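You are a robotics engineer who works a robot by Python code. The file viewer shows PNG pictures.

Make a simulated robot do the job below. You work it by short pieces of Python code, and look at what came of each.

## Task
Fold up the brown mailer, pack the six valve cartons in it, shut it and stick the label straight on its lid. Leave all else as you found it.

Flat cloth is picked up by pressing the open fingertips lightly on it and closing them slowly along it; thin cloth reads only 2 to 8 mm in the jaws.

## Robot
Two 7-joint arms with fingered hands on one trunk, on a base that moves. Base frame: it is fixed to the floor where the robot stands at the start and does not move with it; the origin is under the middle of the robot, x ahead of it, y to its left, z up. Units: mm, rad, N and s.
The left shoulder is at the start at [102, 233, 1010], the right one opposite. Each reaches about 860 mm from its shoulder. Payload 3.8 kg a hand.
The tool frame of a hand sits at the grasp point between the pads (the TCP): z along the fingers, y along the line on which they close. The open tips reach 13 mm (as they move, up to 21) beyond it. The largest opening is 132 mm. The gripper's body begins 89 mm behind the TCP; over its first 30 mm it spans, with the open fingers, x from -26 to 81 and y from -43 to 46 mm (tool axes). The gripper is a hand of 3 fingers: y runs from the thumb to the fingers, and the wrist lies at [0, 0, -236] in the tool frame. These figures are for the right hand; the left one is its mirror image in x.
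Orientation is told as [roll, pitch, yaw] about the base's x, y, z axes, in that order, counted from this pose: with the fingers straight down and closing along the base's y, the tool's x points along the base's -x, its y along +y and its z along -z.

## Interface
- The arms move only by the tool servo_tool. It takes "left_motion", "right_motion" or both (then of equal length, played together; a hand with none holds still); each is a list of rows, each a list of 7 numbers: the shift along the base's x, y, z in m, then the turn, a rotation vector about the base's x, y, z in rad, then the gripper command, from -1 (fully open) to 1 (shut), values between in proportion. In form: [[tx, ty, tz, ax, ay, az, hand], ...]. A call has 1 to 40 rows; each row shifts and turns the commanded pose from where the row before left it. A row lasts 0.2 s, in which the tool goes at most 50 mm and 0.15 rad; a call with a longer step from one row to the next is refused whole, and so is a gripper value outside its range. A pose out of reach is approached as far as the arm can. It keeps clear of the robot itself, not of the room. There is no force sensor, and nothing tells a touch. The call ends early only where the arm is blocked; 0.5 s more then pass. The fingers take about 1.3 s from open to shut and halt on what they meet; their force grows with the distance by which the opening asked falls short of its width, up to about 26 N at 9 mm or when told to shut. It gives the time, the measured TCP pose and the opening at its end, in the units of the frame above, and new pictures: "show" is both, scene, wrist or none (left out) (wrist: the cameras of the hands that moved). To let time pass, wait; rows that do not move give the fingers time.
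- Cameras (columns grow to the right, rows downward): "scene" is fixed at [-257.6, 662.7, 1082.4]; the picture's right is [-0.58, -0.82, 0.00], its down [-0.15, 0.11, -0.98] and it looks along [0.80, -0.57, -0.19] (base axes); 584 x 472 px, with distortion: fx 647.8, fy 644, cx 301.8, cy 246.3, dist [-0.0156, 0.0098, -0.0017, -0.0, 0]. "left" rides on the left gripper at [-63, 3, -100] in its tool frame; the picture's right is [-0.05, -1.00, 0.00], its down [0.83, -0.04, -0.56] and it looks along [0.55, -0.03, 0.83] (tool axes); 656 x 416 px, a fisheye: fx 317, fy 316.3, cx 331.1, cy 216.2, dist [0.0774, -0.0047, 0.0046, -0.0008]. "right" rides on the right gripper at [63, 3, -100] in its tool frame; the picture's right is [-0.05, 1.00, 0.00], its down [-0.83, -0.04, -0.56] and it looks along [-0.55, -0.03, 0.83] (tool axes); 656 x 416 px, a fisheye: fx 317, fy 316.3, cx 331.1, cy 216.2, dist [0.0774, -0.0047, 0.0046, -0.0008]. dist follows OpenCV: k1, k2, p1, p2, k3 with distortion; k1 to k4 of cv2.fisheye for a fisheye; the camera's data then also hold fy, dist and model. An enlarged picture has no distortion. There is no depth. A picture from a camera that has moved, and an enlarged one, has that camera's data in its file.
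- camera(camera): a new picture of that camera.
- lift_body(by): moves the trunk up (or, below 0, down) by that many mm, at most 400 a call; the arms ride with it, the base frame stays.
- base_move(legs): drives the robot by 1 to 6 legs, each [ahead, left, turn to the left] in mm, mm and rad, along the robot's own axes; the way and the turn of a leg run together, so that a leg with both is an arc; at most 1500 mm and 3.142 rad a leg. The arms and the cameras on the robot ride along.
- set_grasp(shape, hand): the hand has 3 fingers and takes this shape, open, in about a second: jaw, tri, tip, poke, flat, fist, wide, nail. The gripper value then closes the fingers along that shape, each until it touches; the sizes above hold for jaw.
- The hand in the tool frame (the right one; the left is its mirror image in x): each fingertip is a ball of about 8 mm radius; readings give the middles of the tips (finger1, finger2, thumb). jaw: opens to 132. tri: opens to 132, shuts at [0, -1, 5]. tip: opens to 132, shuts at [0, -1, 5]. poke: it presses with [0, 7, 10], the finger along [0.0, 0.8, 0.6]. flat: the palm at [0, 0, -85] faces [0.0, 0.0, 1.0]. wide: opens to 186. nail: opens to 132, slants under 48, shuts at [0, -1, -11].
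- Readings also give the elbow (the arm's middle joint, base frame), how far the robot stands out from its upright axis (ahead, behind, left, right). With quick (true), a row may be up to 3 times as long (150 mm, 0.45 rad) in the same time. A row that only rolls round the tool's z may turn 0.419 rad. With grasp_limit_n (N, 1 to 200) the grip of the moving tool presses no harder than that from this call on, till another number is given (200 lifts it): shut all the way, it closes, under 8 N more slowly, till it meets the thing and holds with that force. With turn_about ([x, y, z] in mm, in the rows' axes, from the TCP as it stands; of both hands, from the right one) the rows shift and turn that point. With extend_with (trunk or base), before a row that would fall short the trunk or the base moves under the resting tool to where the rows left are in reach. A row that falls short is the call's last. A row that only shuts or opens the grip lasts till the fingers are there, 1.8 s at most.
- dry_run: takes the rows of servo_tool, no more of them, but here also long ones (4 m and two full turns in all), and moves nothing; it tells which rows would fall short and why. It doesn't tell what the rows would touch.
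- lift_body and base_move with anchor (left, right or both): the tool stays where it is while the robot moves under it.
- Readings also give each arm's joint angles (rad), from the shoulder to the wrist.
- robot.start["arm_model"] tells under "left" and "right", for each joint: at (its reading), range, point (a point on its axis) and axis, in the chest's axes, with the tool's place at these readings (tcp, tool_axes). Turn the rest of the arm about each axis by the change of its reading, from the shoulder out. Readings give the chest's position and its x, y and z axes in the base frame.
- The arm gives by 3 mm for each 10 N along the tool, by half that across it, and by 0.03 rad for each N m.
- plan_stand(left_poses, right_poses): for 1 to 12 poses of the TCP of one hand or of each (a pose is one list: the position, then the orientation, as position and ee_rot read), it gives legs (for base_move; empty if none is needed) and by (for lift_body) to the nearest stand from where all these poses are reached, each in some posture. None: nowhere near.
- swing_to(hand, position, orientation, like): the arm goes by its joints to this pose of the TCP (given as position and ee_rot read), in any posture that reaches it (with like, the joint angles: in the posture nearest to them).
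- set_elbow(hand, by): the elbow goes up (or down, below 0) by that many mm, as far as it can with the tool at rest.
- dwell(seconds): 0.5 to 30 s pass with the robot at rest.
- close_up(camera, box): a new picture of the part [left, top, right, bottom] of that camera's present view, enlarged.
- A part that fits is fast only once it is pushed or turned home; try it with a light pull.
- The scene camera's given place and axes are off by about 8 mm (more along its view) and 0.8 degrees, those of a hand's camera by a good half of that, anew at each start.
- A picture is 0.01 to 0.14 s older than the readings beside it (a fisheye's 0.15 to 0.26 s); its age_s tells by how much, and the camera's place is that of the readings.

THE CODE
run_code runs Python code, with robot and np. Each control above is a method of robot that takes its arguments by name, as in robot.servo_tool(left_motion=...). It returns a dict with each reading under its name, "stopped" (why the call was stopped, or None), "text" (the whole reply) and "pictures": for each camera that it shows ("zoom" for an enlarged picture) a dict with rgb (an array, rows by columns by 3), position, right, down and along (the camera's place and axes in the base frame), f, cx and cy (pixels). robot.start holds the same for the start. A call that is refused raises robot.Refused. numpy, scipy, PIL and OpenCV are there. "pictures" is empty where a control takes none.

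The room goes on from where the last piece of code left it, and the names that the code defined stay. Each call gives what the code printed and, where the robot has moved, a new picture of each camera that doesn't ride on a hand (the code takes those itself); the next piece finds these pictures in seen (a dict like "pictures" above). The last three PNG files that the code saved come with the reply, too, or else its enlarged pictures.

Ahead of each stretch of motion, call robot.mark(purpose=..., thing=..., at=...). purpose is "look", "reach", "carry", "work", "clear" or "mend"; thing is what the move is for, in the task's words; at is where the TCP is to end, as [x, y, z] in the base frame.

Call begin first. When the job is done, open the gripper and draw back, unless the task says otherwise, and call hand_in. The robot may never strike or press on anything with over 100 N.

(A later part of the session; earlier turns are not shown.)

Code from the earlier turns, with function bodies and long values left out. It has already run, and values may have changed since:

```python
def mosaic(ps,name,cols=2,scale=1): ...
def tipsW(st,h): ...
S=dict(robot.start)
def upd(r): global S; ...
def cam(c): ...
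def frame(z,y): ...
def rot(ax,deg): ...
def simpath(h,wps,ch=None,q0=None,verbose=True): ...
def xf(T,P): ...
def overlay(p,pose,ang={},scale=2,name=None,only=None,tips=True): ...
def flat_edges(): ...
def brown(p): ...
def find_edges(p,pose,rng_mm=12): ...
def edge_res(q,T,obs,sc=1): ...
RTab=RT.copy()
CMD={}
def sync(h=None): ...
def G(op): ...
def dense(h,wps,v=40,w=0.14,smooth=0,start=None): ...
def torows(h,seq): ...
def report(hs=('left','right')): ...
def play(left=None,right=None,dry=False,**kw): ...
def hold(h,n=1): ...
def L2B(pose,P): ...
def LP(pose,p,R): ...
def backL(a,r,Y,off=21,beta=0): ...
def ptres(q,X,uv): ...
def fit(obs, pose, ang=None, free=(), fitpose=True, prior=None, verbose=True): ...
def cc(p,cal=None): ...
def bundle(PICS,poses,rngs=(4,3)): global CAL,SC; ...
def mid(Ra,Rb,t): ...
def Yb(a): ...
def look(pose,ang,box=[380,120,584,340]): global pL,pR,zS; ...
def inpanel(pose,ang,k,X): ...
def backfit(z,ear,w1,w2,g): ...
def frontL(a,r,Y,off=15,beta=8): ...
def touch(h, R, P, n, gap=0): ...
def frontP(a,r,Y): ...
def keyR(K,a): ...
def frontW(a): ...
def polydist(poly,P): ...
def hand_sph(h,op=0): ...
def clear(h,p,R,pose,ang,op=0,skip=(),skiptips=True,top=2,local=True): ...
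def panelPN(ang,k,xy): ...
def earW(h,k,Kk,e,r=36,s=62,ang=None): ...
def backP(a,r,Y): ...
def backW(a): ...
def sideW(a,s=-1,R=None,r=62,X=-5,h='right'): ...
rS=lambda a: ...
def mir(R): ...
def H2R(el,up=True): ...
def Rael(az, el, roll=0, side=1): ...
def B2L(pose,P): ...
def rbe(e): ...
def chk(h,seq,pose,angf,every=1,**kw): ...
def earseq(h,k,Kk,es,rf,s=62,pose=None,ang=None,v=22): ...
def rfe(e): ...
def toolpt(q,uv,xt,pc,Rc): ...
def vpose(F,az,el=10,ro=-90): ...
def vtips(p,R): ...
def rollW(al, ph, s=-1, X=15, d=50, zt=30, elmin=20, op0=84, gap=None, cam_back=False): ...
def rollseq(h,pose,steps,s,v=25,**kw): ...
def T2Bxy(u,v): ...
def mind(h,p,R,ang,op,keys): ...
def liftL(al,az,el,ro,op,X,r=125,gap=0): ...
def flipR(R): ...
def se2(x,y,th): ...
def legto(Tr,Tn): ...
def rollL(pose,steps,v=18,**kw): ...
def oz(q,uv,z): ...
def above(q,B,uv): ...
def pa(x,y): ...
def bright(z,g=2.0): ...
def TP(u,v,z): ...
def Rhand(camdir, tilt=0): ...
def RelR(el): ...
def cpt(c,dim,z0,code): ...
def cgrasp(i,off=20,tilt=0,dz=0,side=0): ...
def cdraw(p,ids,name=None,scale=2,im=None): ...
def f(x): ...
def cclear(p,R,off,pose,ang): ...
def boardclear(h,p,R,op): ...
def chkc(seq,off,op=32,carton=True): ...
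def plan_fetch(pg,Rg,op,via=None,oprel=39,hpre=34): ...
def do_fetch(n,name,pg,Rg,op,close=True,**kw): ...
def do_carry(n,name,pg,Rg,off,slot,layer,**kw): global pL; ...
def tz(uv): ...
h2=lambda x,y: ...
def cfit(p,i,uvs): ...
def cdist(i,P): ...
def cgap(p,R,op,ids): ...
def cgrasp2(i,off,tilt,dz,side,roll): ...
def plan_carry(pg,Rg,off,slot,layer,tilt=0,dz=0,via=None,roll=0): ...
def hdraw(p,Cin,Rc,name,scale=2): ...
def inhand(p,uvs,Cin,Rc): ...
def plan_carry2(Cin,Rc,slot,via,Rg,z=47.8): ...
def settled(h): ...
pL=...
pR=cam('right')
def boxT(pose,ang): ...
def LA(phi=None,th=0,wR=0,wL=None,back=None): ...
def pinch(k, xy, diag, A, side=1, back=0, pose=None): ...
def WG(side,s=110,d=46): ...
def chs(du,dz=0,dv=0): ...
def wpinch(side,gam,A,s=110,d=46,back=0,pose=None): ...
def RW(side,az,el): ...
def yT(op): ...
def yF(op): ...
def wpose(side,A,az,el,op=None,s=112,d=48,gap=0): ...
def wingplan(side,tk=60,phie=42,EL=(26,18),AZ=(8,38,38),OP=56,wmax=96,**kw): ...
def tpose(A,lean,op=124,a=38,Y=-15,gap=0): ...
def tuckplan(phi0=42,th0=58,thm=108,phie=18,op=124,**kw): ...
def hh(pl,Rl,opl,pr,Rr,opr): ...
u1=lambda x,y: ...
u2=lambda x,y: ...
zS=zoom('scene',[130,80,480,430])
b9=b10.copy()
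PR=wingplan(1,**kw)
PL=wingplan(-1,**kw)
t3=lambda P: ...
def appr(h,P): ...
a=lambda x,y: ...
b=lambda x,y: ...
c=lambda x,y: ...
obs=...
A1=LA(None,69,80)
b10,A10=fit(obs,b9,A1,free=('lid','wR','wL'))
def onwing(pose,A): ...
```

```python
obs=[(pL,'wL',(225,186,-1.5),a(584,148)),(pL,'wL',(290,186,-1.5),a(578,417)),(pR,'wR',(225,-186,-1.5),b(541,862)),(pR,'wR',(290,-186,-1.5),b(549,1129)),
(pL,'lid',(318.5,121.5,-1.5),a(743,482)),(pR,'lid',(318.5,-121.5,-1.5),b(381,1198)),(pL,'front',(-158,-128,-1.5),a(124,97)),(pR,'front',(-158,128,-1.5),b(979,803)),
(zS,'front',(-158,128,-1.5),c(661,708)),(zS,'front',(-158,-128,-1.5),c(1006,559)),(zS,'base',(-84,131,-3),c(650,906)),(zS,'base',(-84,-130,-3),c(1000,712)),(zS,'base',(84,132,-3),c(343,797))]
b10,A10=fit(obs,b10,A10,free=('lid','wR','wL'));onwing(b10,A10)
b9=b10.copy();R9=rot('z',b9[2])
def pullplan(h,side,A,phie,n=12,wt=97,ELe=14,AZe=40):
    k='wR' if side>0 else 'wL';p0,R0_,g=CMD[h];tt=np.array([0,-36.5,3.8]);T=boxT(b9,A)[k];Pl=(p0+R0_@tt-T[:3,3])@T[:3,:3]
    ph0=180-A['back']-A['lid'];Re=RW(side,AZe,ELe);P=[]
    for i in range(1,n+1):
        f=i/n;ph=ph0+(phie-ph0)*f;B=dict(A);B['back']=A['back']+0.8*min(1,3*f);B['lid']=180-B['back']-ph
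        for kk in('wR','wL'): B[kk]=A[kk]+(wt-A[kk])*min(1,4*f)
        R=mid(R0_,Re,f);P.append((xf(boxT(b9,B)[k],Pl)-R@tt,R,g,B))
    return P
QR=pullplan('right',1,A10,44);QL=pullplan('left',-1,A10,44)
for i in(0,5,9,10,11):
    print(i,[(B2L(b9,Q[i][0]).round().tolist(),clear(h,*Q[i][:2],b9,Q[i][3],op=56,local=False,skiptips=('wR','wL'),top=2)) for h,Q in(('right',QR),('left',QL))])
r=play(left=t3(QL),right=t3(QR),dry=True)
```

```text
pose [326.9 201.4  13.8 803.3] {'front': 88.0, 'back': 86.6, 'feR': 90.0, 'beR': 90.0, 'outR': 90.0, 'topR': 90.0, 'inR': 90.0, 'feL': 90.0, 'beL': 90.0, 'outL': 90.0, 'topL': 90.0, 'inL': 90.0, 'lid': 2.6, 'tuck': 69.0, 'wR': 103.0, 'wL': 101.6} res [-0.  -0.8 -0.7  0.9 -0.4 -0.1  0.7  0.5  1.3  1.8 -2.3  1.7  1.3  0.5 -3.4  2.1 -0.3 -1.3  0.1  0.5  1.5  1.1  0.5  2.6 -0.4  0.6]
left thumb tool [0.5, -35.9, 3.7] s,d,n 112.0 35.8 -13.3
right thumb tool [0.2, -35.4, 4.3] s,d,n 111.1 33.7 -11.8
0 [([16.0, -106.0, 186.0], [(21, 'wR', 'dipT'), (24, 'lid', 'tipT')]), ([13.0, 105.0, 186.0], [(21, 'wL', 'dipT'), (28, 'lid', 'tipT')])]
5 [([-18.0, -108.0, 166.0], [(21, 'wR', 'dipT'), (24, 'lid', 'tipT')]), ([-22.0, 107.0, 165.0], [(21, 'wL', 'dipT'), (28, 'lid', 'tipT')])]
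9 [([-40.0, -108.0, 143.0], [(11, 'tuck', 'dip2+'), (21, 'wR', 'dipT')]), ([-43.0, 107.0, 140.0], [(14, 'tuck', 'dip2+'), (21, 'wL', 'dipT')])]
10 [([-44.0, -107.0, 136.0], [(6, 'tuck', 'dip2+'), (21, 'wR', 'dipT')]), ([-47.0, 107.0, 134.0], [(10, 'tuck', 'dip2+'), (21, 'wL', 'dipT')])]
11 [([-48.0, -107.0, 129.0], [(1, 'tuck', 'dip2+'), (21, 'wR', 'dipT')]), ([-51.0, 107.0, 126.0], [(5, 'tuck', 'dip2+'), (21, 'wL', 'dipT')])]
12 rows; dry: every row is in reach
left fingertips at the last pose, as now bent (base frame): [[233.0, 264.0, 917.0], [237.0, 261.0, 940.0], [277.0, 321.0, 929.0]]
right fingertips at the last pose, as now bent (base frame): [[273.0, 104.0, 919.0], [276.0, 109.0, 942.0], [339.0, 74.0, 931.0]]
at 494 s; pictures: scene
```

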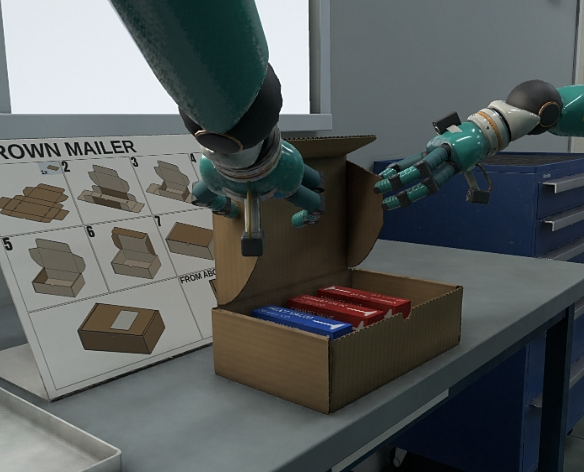

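```python
def pullplan(h,side,A,phie,n=12,wt=100,ELe=10,AZe=40,roll=12):
    k='wR' if side>0 else 'wL';p0,R0_,g=CMD[h];tt=np.array([0,-36.5,3.8]);T=boxT(b9,A)[k];Pl=(p0+R0_@tt-T[:3,3])@T[:3,:3]
    ph0=180-A['back']-A['lid'];Re=RW(side,AZe,ELe);Re=rot(Re[:,2],-side*roll)@Re;P=[]
    for i in range(1,n+1):
        f=i/n;ph=ph0+(phie-ph0)*f;B=dict(A);B['back']=A['back']+0.8*min(1,3*f);B['lid']=180-B['back']-ph
        for kk in('wR','wL'): B[kk]=A[kk]+(wt-A[kk])*min(1,4*f)
        R=mid(R0_,Re,f);P.append((xf(boxT(b9,B)[k],Pl)-R@tt-[0,0,1.0],R,g,B))
    return P
QR=pullplan('right',1,A10,43);QL=pullplan('left',-1,A10,43)
print('finger side z',QR[-1][1][2,1].round(2),QL[-1][1][2,1].round(2))
ok=True
for i in(5,9,11):
    o=[clear(h,*Q[i][:2],b9,Q[i][3],op=56,local=False,skiptips=('wR','wL'),top=2) for h,Q in(('right',QR),('left',QL))];print(i,o);ok&=min(x[0][0] for x in o)>8
r=play(left=t3(QL),right=t3(QR),dry=True)
if ok and 'every row' in r['text']:
    robot.mark(purpose='work',thing='shut the mailer lid, wings inside the walls',at=QR[-1][0].round().tolist())
    r=play(left=t3(QL[:6]),right=t3(QR[:6]))
    look(b9,QR[5][3],[130,80,480,430])
```

```text
finger side z -0.2 -0.2
5 [[(21, 'wR', 'dipT'), (24, 'lid', 'tipT')], [(21, 'wL', 'dipT'), (28, 'lid', 'tipT')]]
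9 [[(21, 'wR', 'dipT'), (25, 'lid', 'tipT')], [(21, 'wL', 'dipT'), (29, 'lid', 'tipT')]]
11 [[(17, 'front', 'tip1+'), (19, 'tuck', 'dip2+')], [(14, 'front', 'tip1+'), (21, 'wL', 'dipT')]]
12 rows; dry: every row is in reach
left fingertips at the last pose, as now bent (base frame): [[233.0, 266.0, 899.0], [233.0, 260.0, 922.0], [276.0, 319.0, 926.0]]
right fingertips at the last pose, as now bent (base frame): [[275.0, 102.0, 902.0], [272.0, 108.0, 925.0], [338.0, 76.0, 928.0]]
left [279.7 300.5 961.6] meas-cmd [ 0.8  1.5 -0.8] rot [ 0.2 -0.2  0.2] open 56.3 q [ 1.56  1.48 -1.5   2.27 -0.41 -0.22  0.2 ] elb [-104.  623. 1148.]
right [333.4  93.7 964.8] meas-cmd [0.4 1.1 0.7] rot [-0.1 -0.2  0.2] open 55.8 q [ 0.66  1.34 -0.44  2.36 -2.42  0.43  2.06] elb [ 151. -395. 1034.]
t 495.3 stopped: None
at 495 s; pictures: scene, a.png, b.png
```

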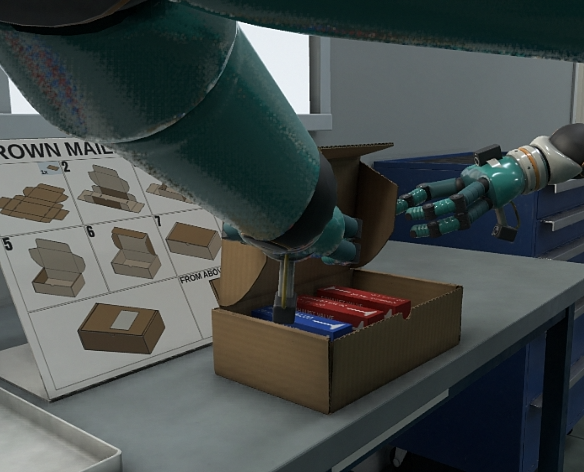

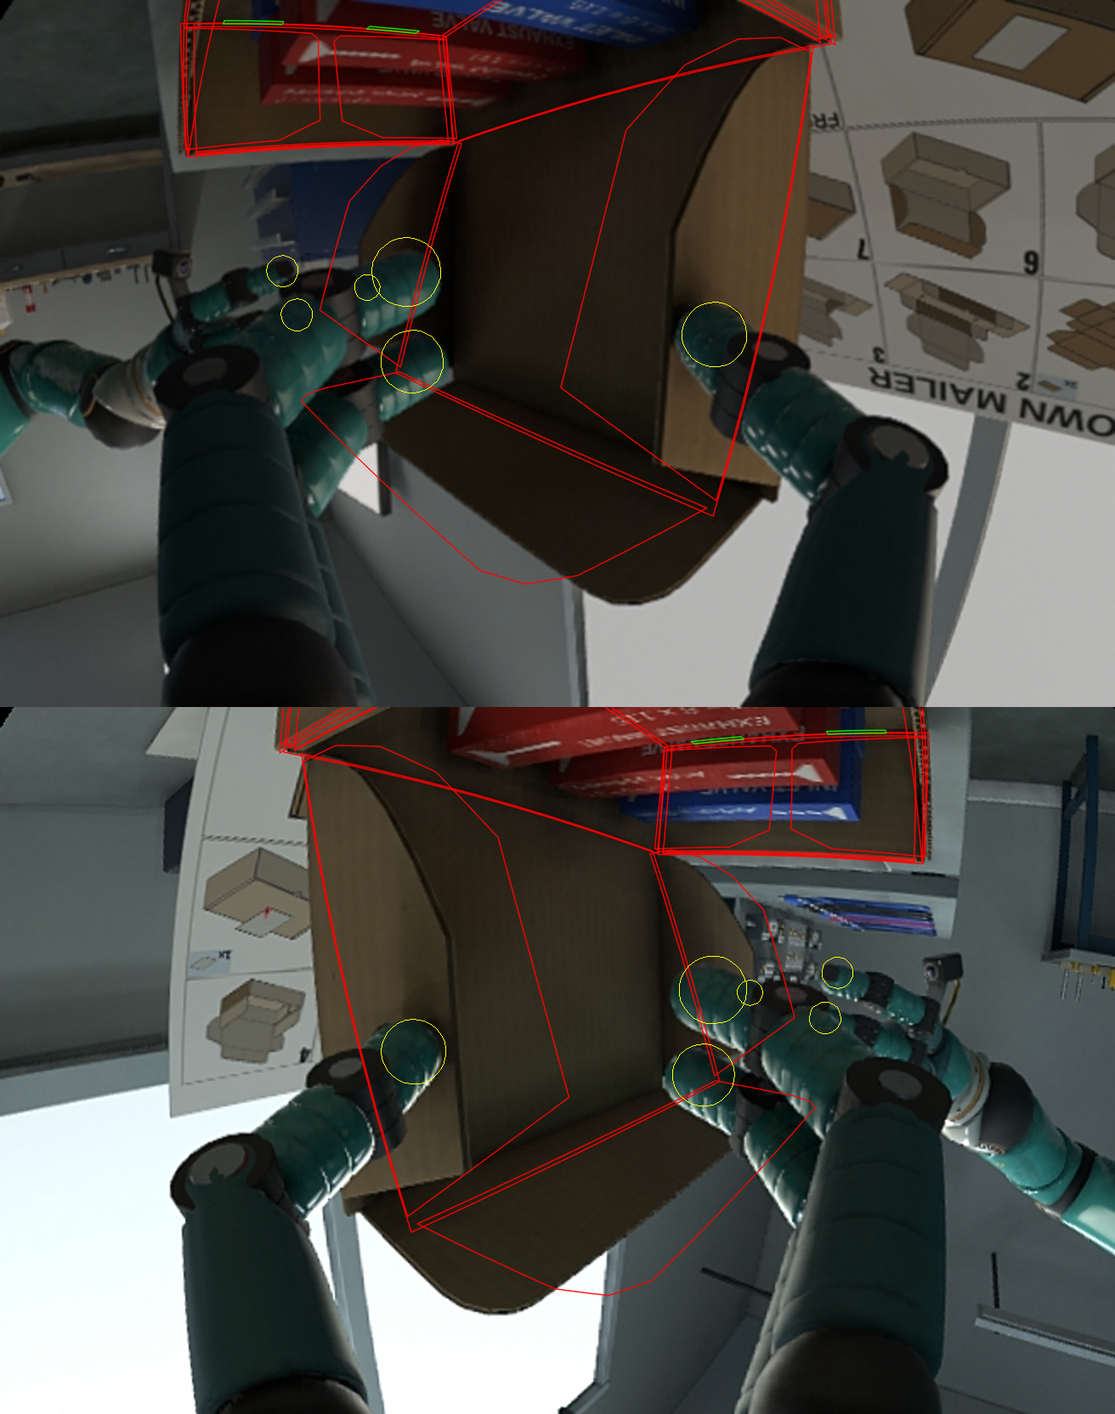

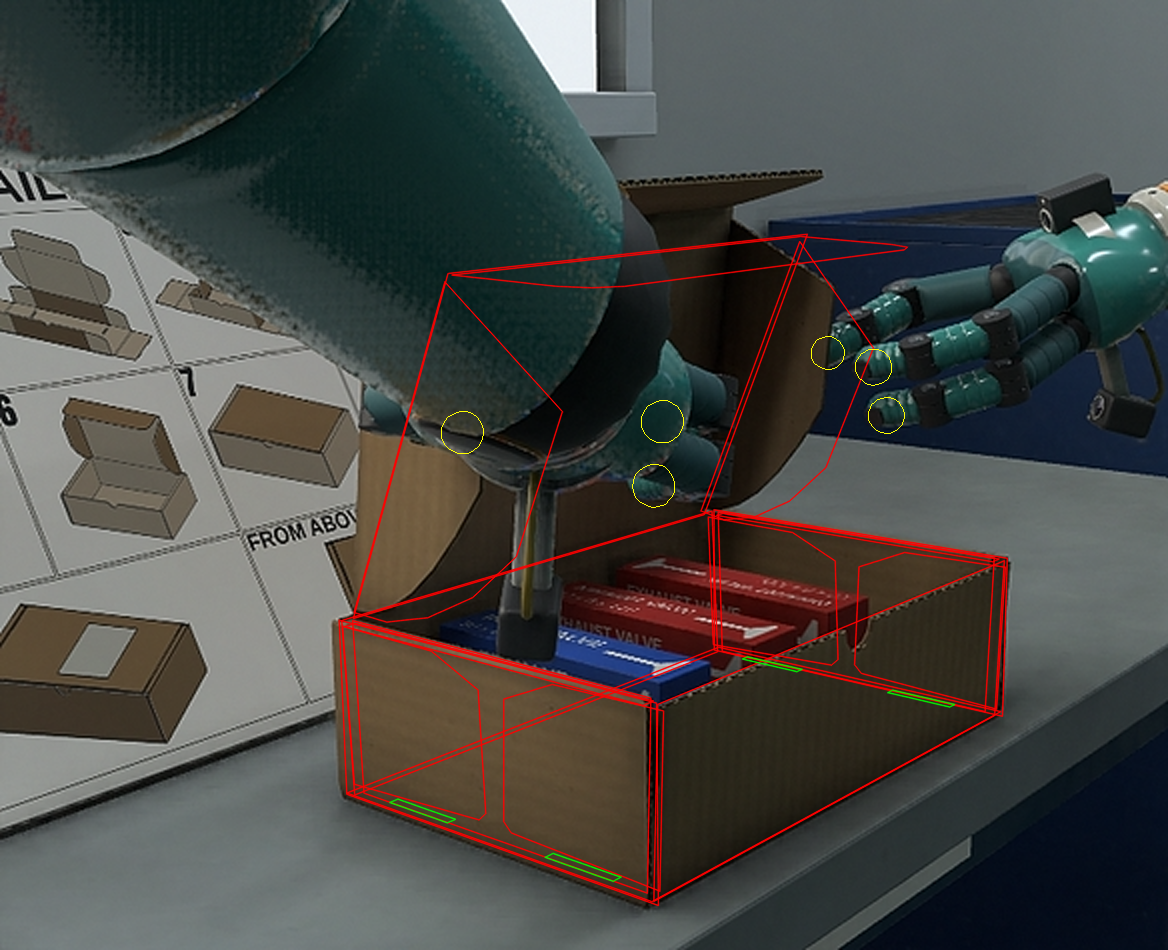

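```python
obs=[(pL,'wL',(225,186,-1.5),a(672,222)),(pL,'wL',(290,186,-1.5),a(658,464)),(pR,'wR',(225,-186,-1.5),b(450,936)),(pR,'wR',(290,-186,-1.5),b(468,1172)),
(pL,'lid',(318.5,121.5,-1.5),a(774,497)),(pR,'lid',(318.5,-121.5,-1.5),b(346,1209)),(zS,'wR',(225,-186,-1.5),c(824,408)),(zS,'lid',(318.5,-121.5,-1.5),c(730,210))]
_,A11=fit(obs,b9,A10,free=('lid','wR','wL'),fitpose=False);onwing(b9,A11)
def RP(side,A,skew,gam):
    T=boxT(b9,A)['wR' if side>0 else 'wL'];d=np.radians(gam)
    R=T[:3,:3]@frame([-np.sin(d),side*np.cos(d),0],[0,0,1]);return rot(T[:3,0],side*skew)@R
def ppose(side,A,skew,gam,s=104,d=45):
    T=boxT(b9,A)['wR' if side>0 else 'wL'];R=RP(side,A,skew,gam);x,y=WG(side,s,d)
    return xf(T,np.array([x,y,-1.5]))-R[:,2]*3.5,R
for skew,gam in((22,40),(22,50)):
    print('skew',skew,'gam',gam)
    for h,side in(('right',1),('left',-1)):
        w=[]
        for ph in(84,66,56,48):
            A=LA(ph,69,96);p,R=ppose(side,A,skew,gam);w.append((p,R))
            if h=='right': print(ph,B2L(b9,p).round(),(R[:,2]@R9).round(2),clear(h,p,R,b9,A,op=3,local=False,skiptips=('wR','wL'),top=3))
        simpath(h,w)
```

```text
pose [326.9 201.4  13.8 803.3] {'front': 88.0, 'back': 86.6, 'feR': 90.0, 'beR': 90.0, 'outR': 90.0, 'topR': 90.0, 'inR': 90.0, 'feL': 90.0, 'beL': 90.0, 'outL': 90.0, 'topL': 90.0, 'inL': 90.0, 'lid': 10.9, 'tuck': 69.0, 'wR': 96.3, 'wL': 98.0} res [ 0.7 -2.3  0.1 -3.6 -2.1 -3.5 -1.7 -1.5  2.2 -1.1 -2.7  0.8 -7.1  5.2  0.9 -1.9]
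left thumb tool [0.7, -38.4, 4.6] s,d,n 96.5 62.9 -16.3
right thumb tool [0.6, -36.6, 3.9] s,d,n 98.3 61.9 -12.2
skew 22 gam 40
84 [  29. -118.  175.] [ 0.8   0.21 -0.56] [(7, 'wR', 'dip1'), (31, 'lid', 'tip2'), (31, 'tuck', 'pip2+')]
66 [   1. -118.  152.] [ 0.93  0.21 -0.29] [(7, 'wR', 'dip1'), (31, 'lid', 'tip2'), (31, 'tuck', 'pip2+')]
56 [ -12. -118.  136.] [ 0.97  0.21 -0.12] [(7, 'wR', 'dip1'), (22, 'outR', 'cam'), (24, 'front', 'cam')]
48 [ -19. -118.  122.] [0.98 0.21 0.02] [(7, 'wR', 'dip1'), (19, 'front', 'pip1+'), (20, 'outR', 'cam')]
[383.  94. 978.] q [ 1.03  0.84 -0.45  2.37 -2.69  1.64  2.45] err 0 elb [ 223. -254.  956.] wr [ 211.    1. 1111.]
[355.  87. 955.] q [ 0.81  0.89 -0.67  2.49 -2.84  1.5   2.57] err 184 elb [ 177. -296.  924.] wr [ 158.  -15. 1023.]
[344.  85. 939.] q [ 0.7   0.93 -0.83  2.49 -2.84  1.54  2.68] err 363 elb [ 151. -320.  917.] wr [129. -27. 969.]
[336.  83. 925.] q [ 0.87  1.05 -1.23  2.49 -2.84  1.81  2.93] err 507 elb [ 183. -324.  958.] wr [102. -37. 933.]
[327. 322. 978.] q [ 1.99  1.21 -1.64  2.29  0.56 -1.05  0.01] err 0 elb [  -8.  574. 1203.] wr [ 132.  326. 1111.]
[300. 316. 955.] q [ 1.68  1.15 -1.63  2.43 -0.1  -1.33  0.15] err 0 elb [  -5.  582. 1125.] wr [  73.  312. 1023.]
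[288. 313. 939.] q [ 1.46  1.09 -1.61  2.4  -0.46 -1.42  0.11] err 0 elb [ -14.  582. 1064.] wr [ 53. 307. 968.]
[280. 311. 925.] q [ 1.26  1.03 -1.55  2.33 -0.74 -1.41  0.07] err 0 elb [ -34.  578. 1014.] wr [ 44. 305. 921.]
skew 22 gam 50
84 [  29. -117.  176.] [ 0.69  0.18 -0.7 ] [(6, 'wR', 'dip1'), (19, 'tuck', 'pip2+'), (30, 'lid', 'tip2')]
66 [   1. -117.  153.] [ 0.88  0.18 -0.45] [(6, 'wR', 'dip1'), (19, 'tuck', 'pip2+'), (30, 'lid', 'tip2')]
56 [ -12. -117.  137.] [ 0.94  0.18 -0.29] [(6, 'wR', 'dip1'), (19, 'tuck', 'pip2+'), (30, 'lid', 'tip2')]
48 [ -19. -117.  122.] [ 0.97  0.18 -0.16] [(6, 'wR', 'dip1'), (19, 'tuck', 'pip2+'), (28, 'front', 'pip1+')]
[383.  94. 979.] q [ 1.2   0.92 -0.53  2.28 -2.43  1.7   2.54] err 0 elb [ 250. -251. 1007.] wr [ 234.   15. 1144.]
[356.  88. 956.] q [ 1.    0.94 -0.71  2.49 -2.84  1.61  2.63] err 59 elb [ 216. -281.  966.] wr [ 166.   -2. 1062.]
[344.  85. 940.] q [ 1.    1.02 -0.97  2.49 -2.84  1.62  2.81] err 216 elb [ 212. -299.  976.] wr [ 148.   -9. 1007.]
[336.  83. 926.] q [ 1.18  1.09 -1.37  2.49 -2.84  1.78  2.98] err 338 elb [ 233. -295. 1014.] wr [128. -18. 969.]
[327. 322. 979.] q [ 2.09  1.19 -1.64  2.2   0.9  -1.02 -0.17] err 0 elb [  -2.  564. 1224.] wr [ 158.  324. 1144.]
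[300. 316. 956.] q [ 1.82  1.16 -1.63  2.42  0.23 -1.29  0.09] err 0 elb [   2.  576. 1159.] wr [  89.  307. 1062.]
[288. 313. 940.] q [ 1.61  1.1  -1.62  2.45 -0.14 -1.43  0.09] err 0 elb [   1.  578. 1103.] wr [  62.  301. 1008.]
[280. 311. 926.] q [ 1.42  1.05 -1.59  2.41 -0.44 -1.47  0.04] err 0 elb [ -12.  577. 1050.] wr [ 47. 297. 962.]
at 495 s; pictures: none, as the robot has not moved
```

```python
def thumbpose(side,A,R,s,d,op,gap=0):
    T=boxT(b9,A)['wR' if side>0 else 'wL'];x,y=WG(side,s,d)
    return xf(T,np.array([x,y,-11.0-gap]))-R@np.array([0,yT(op),3.8]),R,G(op)
Aend=LA(91,69,52);RLe=RP(-1,Aend,6,46);RRe=RW(1,40,24)
n=9;sl=[];sr=[]
for i in range(1,n+1):
    f=i/n;A=LA(82.5+8.5*min(1,f*1.8),69,97-45*f);d=61-16*f
    sl.append(thumbpose(-1,A,mid(CMD['left'][1],RLe,f),97+7*f,d,56,gap=3*f));sr.append(thumbpose(1,A,mid(CMD['right'][1],RRe,f),98+8*f,d,56,gap=1*f))
print((sl[0][0]-CMD['left'][0]).round(1),(sr[0][0]-CMD['right'][0]).round(1))
pp,Rp=ppose(-1,Aend,6,46)
sl+=[(sl[-1][0]+(pp-sl[-1][0])*k,Rp,G(56-(56-22)*k)) for k in(.5,1)];sr+=[sr[-1]]*2
print([clear('left',p,R,b9,Aend,op=(1-g)*66,local=False,skiptips=False,top=1)[0] for p,R,g in sl[-3:]],boardclear('left',*sl[-3][:2],56),boardclear('right',*sr[-1][:2],56))
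# whole of what follows, for reach
fol=[(*ppose(-1,LA(91,69,w),6+16*(w-52)/44,46),1.0) for w in(63,74,85,96)]+[(*ppose(-1,LA(ph,69,96),22,46),1.0) for ph in(84,76,68,61,54,47)]
r=play(left=sl+fol,dry=True)
r=play(left=sl,right=sr,dry=True)
if 'every row' in r['text']:
    robot.mark(purpose='mend',thing='side wings of the mailer lid: take them anew after the thumbs slid',at=pp.round().tolist())
    r=play(left=sl,right=sr)
    look(b9,Aend,[130,80,480,430])
```

```text
[9.3 5.  4.6] [ 6.5 -0.7  3.8]
[(3, 'wL', 'tipT'), (7, 'wL', 'tipT'), (9, 'wL', 'tip1')] (153, 'tipT') (163, 'tipT')
21 rows; dry: every row is in reach
left fingertips at the last pose, as now bent (base frame): [[285.0, 279.0, 905.0], [287.0, 274.0, 928.0], [282.0, 349.0, 930.0]]
11 rows; dry: every row is in reach
left fingertips at the last pose, as now bent (base frame): [[319.0, 332.0, 973.0], [334.0, 324.0, 990.0], [363.0, 392.0, 981.0]]
right fingertips at the last pose, as now bent (base frame): [[354.0, 92.0, 972.0], [359.0, 101.0, 994.0], [422.0, 64.0, 984.0]]
left [340.1 360.7 985.1] meas-cmd [-1.1  0.4  0.3] rot [-0.  -0.2 -0.1] open 26.4 q [ 1.55  1.29 -1.02  1.91  1.51 -0.88 -1.39] elb [ -50.  604. 1140.]
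right [387.7  76.4 985.6] meas-cmd [ 0.   0.4 -0.1] rot [0.1 0.2 0.3] open 55.9 q [ 0.93  1.48 -0.61  2.2  -1.99  0.4   1.93] elb [ 169. -388. 1100.]
t 499.5 stopped: None
at 500 s; pictures: scene, a.png, b.png
```

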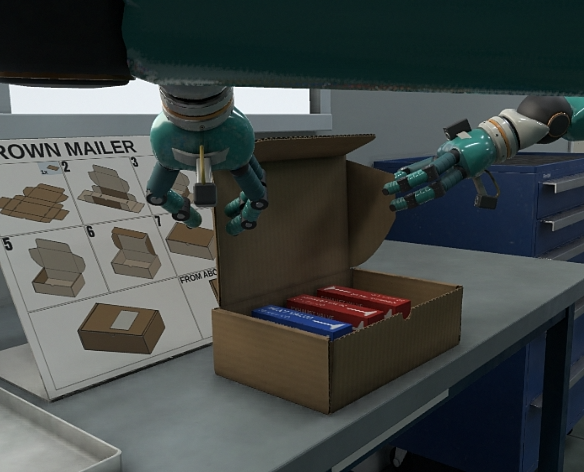

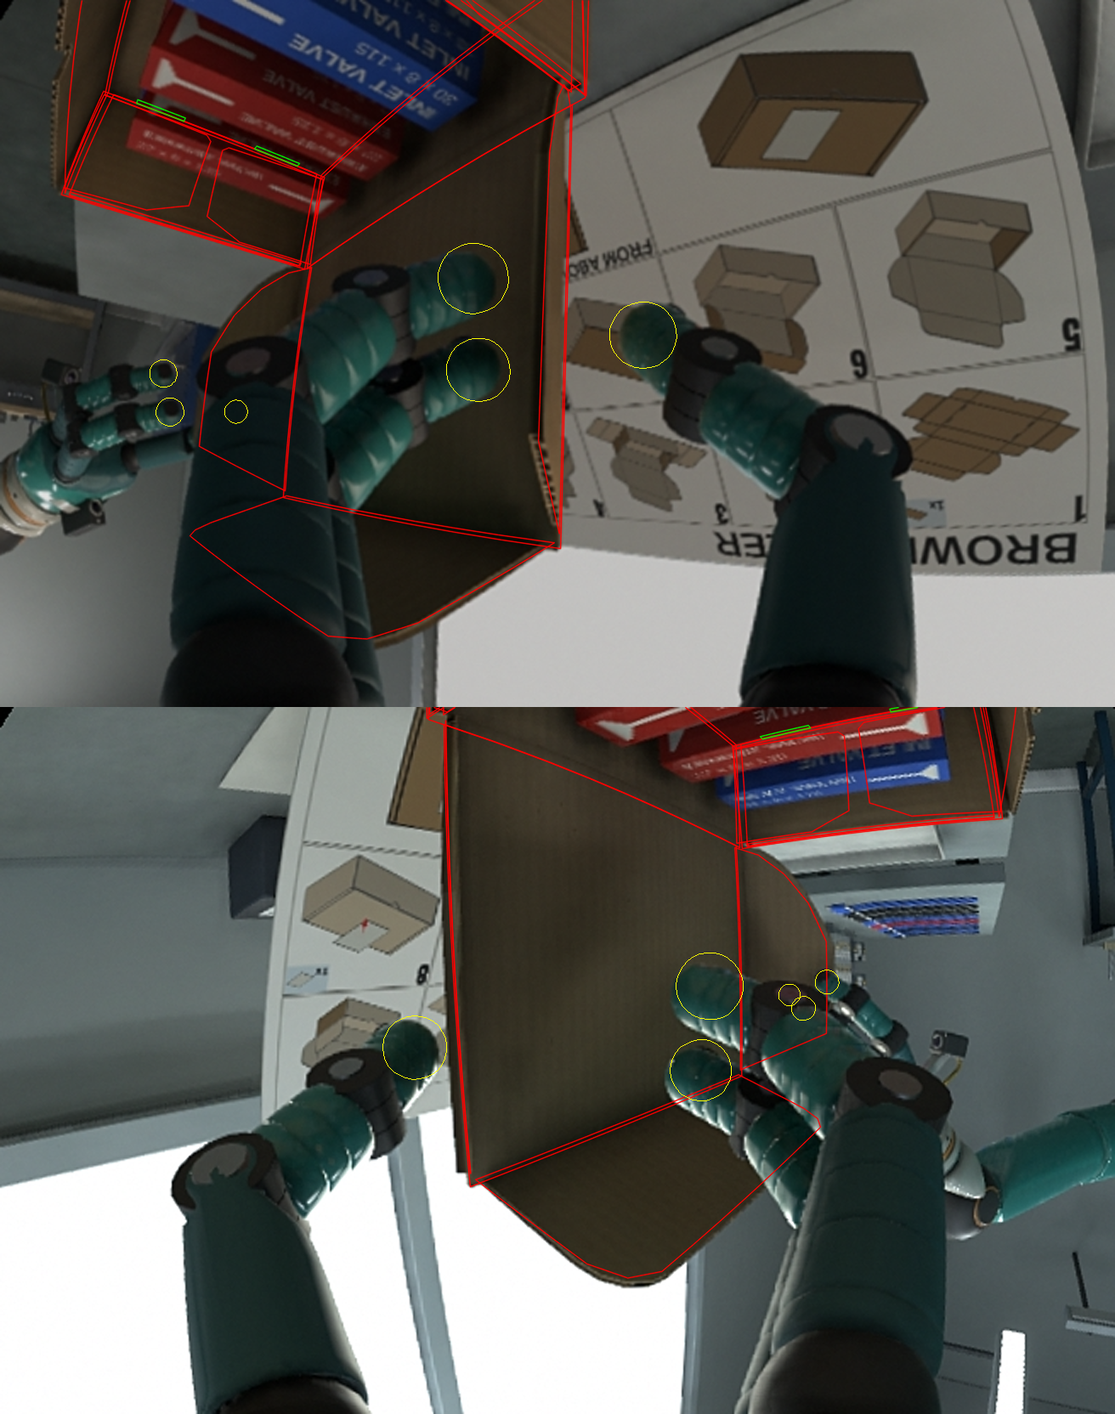

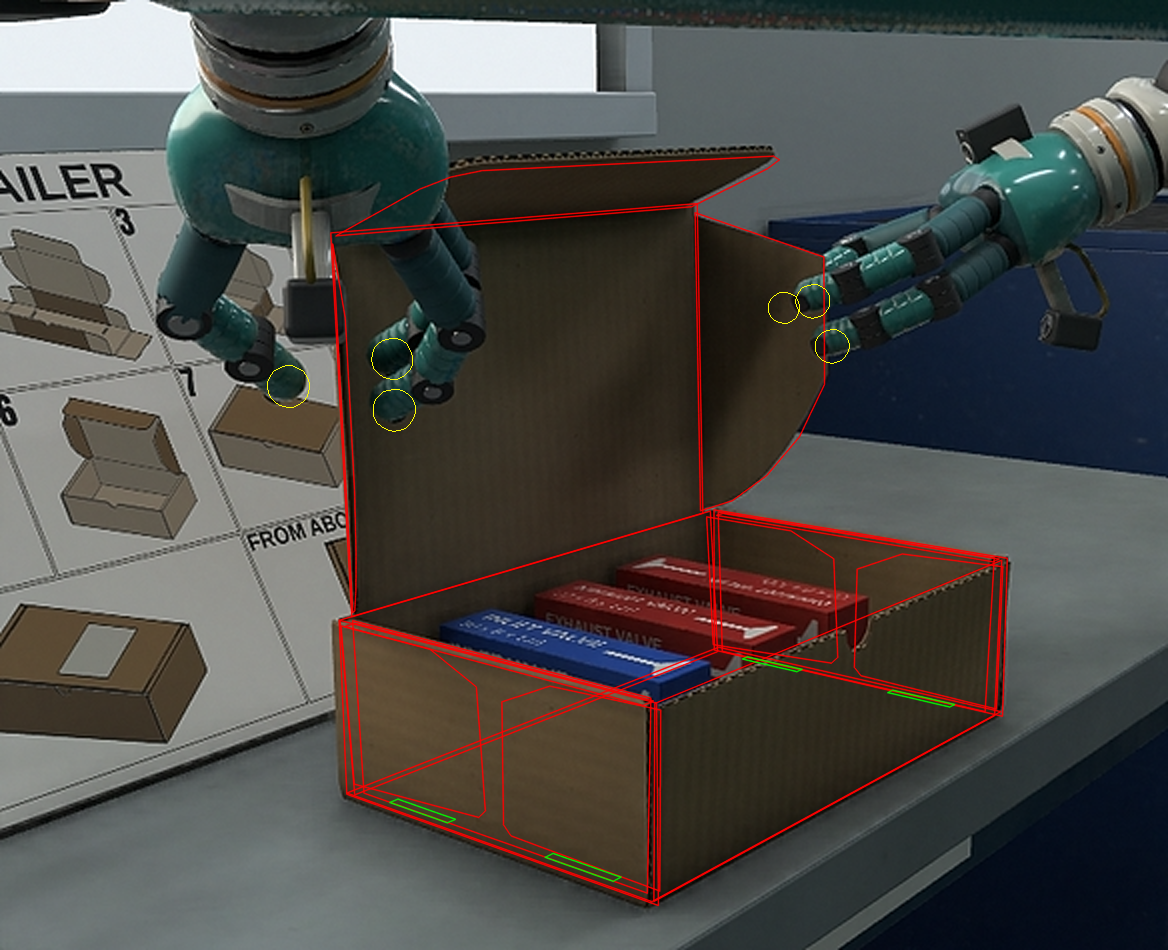

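```python
r=play(left=[(pp,Rp,1.0)]*2,grasp_limit_n=24)
ws=np.linspace(52,100,9)[1:]
fl=[(*ppose(-1,LA(91,69,w),6+17*(w-52)/48,46),1.0) for w in ws]
fr=[thumbpose(1,LA(91,69,w-1),mid(RRe,RW(1,44,24),(w-52)/48),106,45,56) for w in ws]
robot.mark(purpose='work',thing='fold in the side wings of the mailer lid',at=fl[-1][0].round().tolist())
r=play(left=fl+[fl[-1]]*4,right=fr+[fr[-1]]*4)
A12=LA(91,69,97);onwing(b9,A12)
look(b9,A12,[130,80,480,430])
```

```text
left [341.1 360.3 984.2] meas-cmd [-0.1  0.  -0.6] rot [ 0.  -0.1 -0.1] open 0.0 q [ 1.55  1.29 -1.02  1.91  1.51 -0.88 -1.39] elb [ -47.  603. 1138.]
t 501.1 stopped: None
left [341.3 325.4 983. ] meas-cmd [ 0.6  3.  -2. ] rot [-0.2 -0.2  0.3] open 0.0 q [ 1.66  1.08 -1.08  2.1   0.94 -1.31 -0.41] elb [  11.  569. 1133.]
right [363.3 106.2 986.3] meas-cmd [-1.  -0.9  0.3] rot [ 0.  -0.1  0.1] open 55.5 q [ 0.89  1.3  -0.52  2.31 -2.34  0.67  2.22] elb [ 183. -370. 1044.]
t 504.0 stopped: None
left thumb tool [-0.7, -7.0, 2.9] s,d,n 102.0 41.8 -8.6
right thumb tool [0.6, -36.6, 3.9] s,d,n 105.7 46.8 -9.9
at 504 s; pictures: scene, a.png, b.png
```

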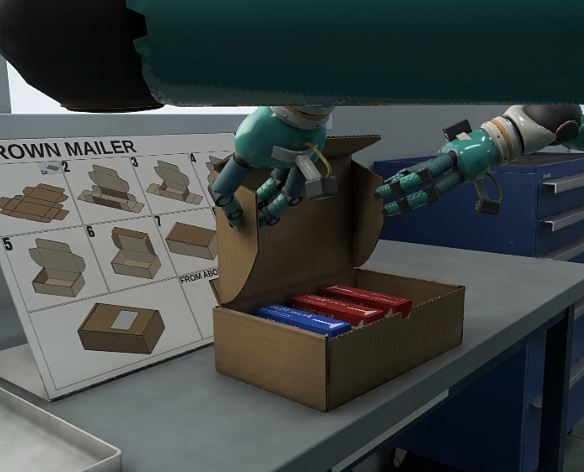

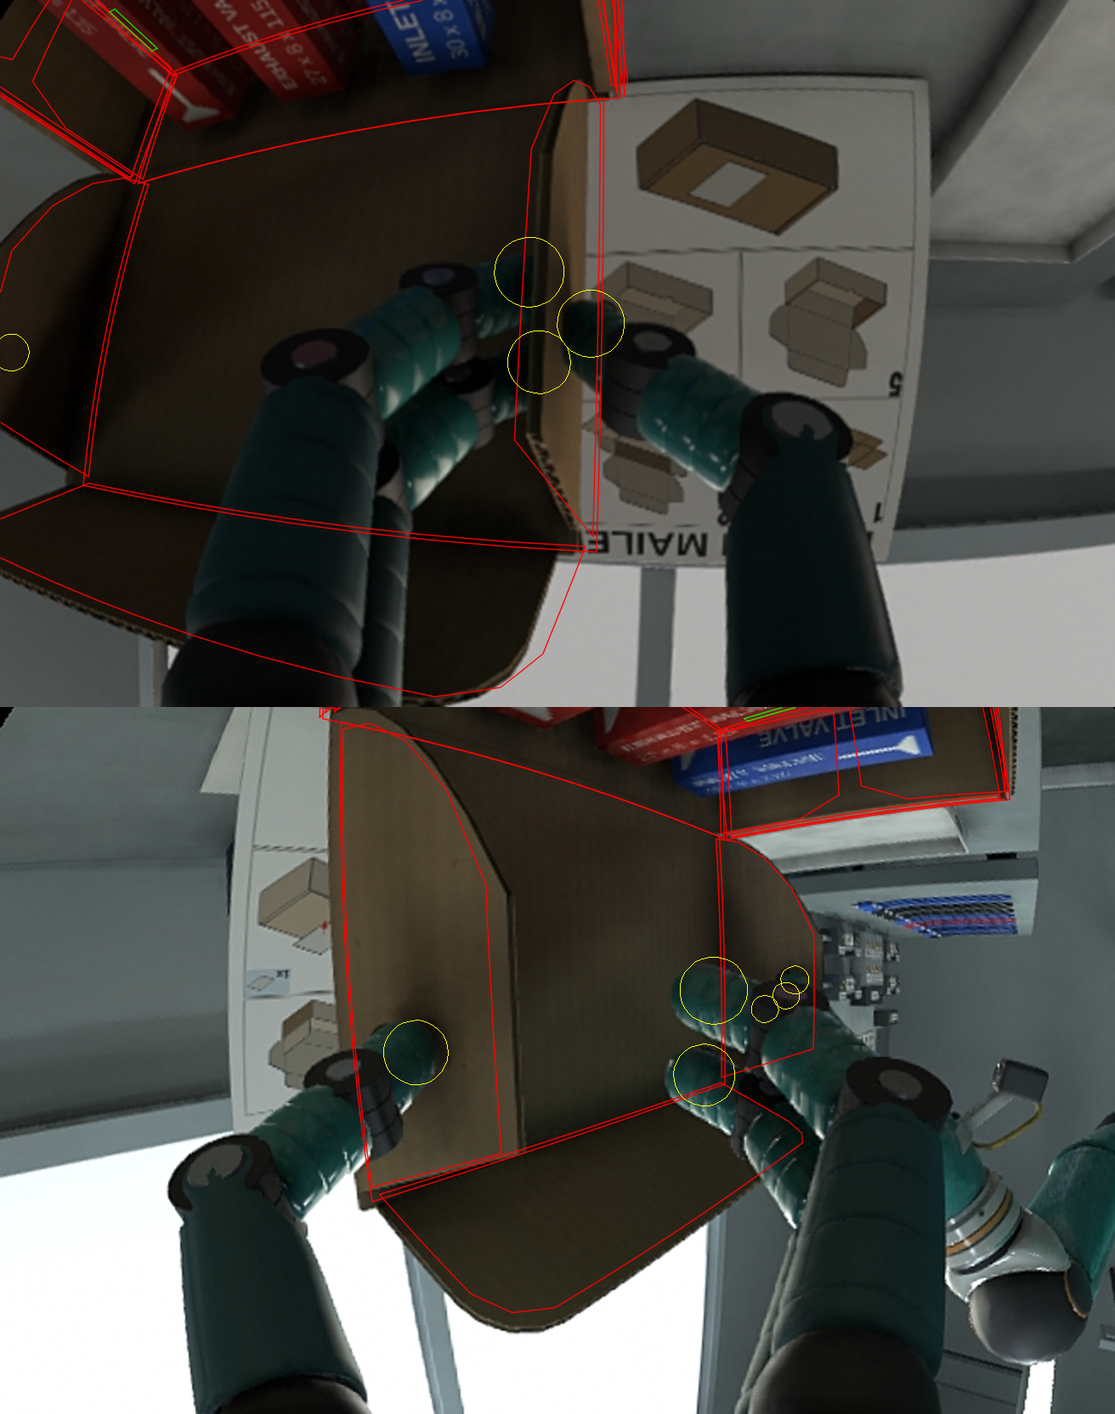

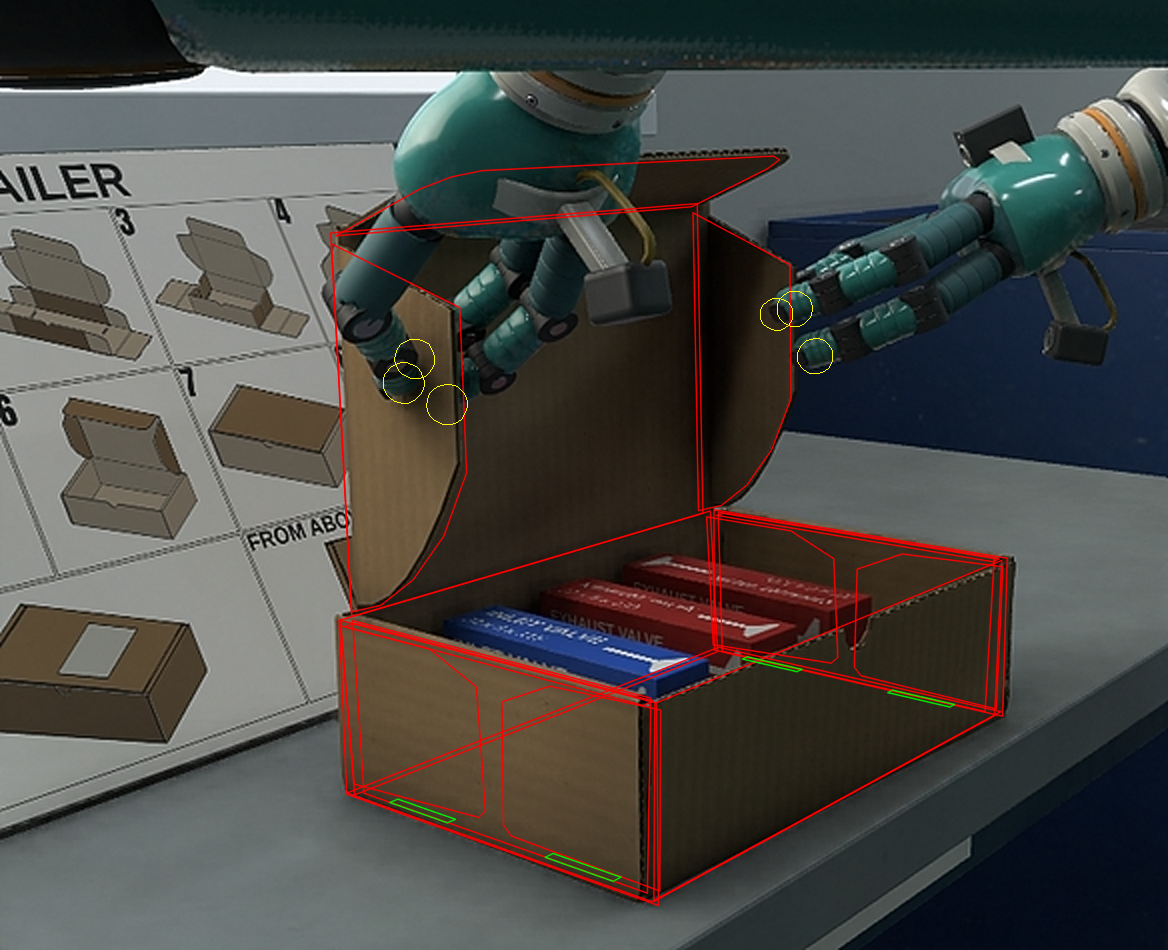

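```python
obs=[(pL,'wL',(225,186,-1.5),a(544,152)),(pL,'wL',(290,186,-1.5),a(532,432)),(pR,'wR',(225,-186,-1.5),b(508,893)),(pR,'wR',(290,-186,-1.5),b(521,1150)),
(pL,'lid',(318.5,121.5,-1.5),a(575,548)),(pR,'lid',(318.5,-121.5,-1.5),b(363,1206)),(pR,'front',(-158,128,-1.5),b(1010,796)),(pL,'back',(158.5,128,-1.5),a(608,93)),
(zS,'front',(-158,128,-1.5),c(651,703)),(zS,'front',(-158,-128,-1.5),c(1012,558)),(zS,'base',(-84,131,-3),c(642,902)),(zS,'base',(-84,-130,-3),c(1007,710)),(zS,'base',(84,132,-3),c(345,790)),
(zS,'wL',(225,186,-1.5),c(458,465)),(zS,'wL',(290,186,-1.5),c(453,304))]
A12['front']=88
b10,A12=fit(obs,b9,A12,free=('lid','wR','wL'));onwing(b10,A12);print(B2L(b9,np.r_[b10[:2],803.3]).round(1))
overlay(zS,b10,A12,scale=2,name='b.png');mosaic([overlay(pL,b10,A12),overlay(pR,b10,A12)],'a.png',1,0.85)
```

```text
pose [327.7 198.8  12.3 803.3] {'front': 88.0, 'back': 86.6, 'feR': 90.0, 'beR': 90.0, 'outR': 90.0, 'topR': 90.0, 'inR': 90.0, 'feL': 90.0, 'beL': 90.0, 'outL': 90.0, 'topL': 90.0, 'inL': 90.0, 'lid': 2.4, 'tuck': 69.0, 'wR': 107.3, 'wL': 93.4} res [-0.4  0.4 -0.9  1.7 -0.2 -1.7  0.  -0.9  1.9  0.2 -0.9  0.1 -2.3 -0.5  0.2  4.4  0.9 -0.4  0.4  1.4  2.   1.4  0.3  4.   0.2  1.2 -0.3  2.6 -1.   1. ]
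left thumb tool [-0.7, -7.0, 2.9] s,d,n 101.9 45.3 -10.1
right thumb tool [0.6, -36.6, 3.9] s,d,n 105.8 42.9 -13.6
[ 0.2 -2.7  0. ]
at 504 s; pictures: b.png, a.png
```

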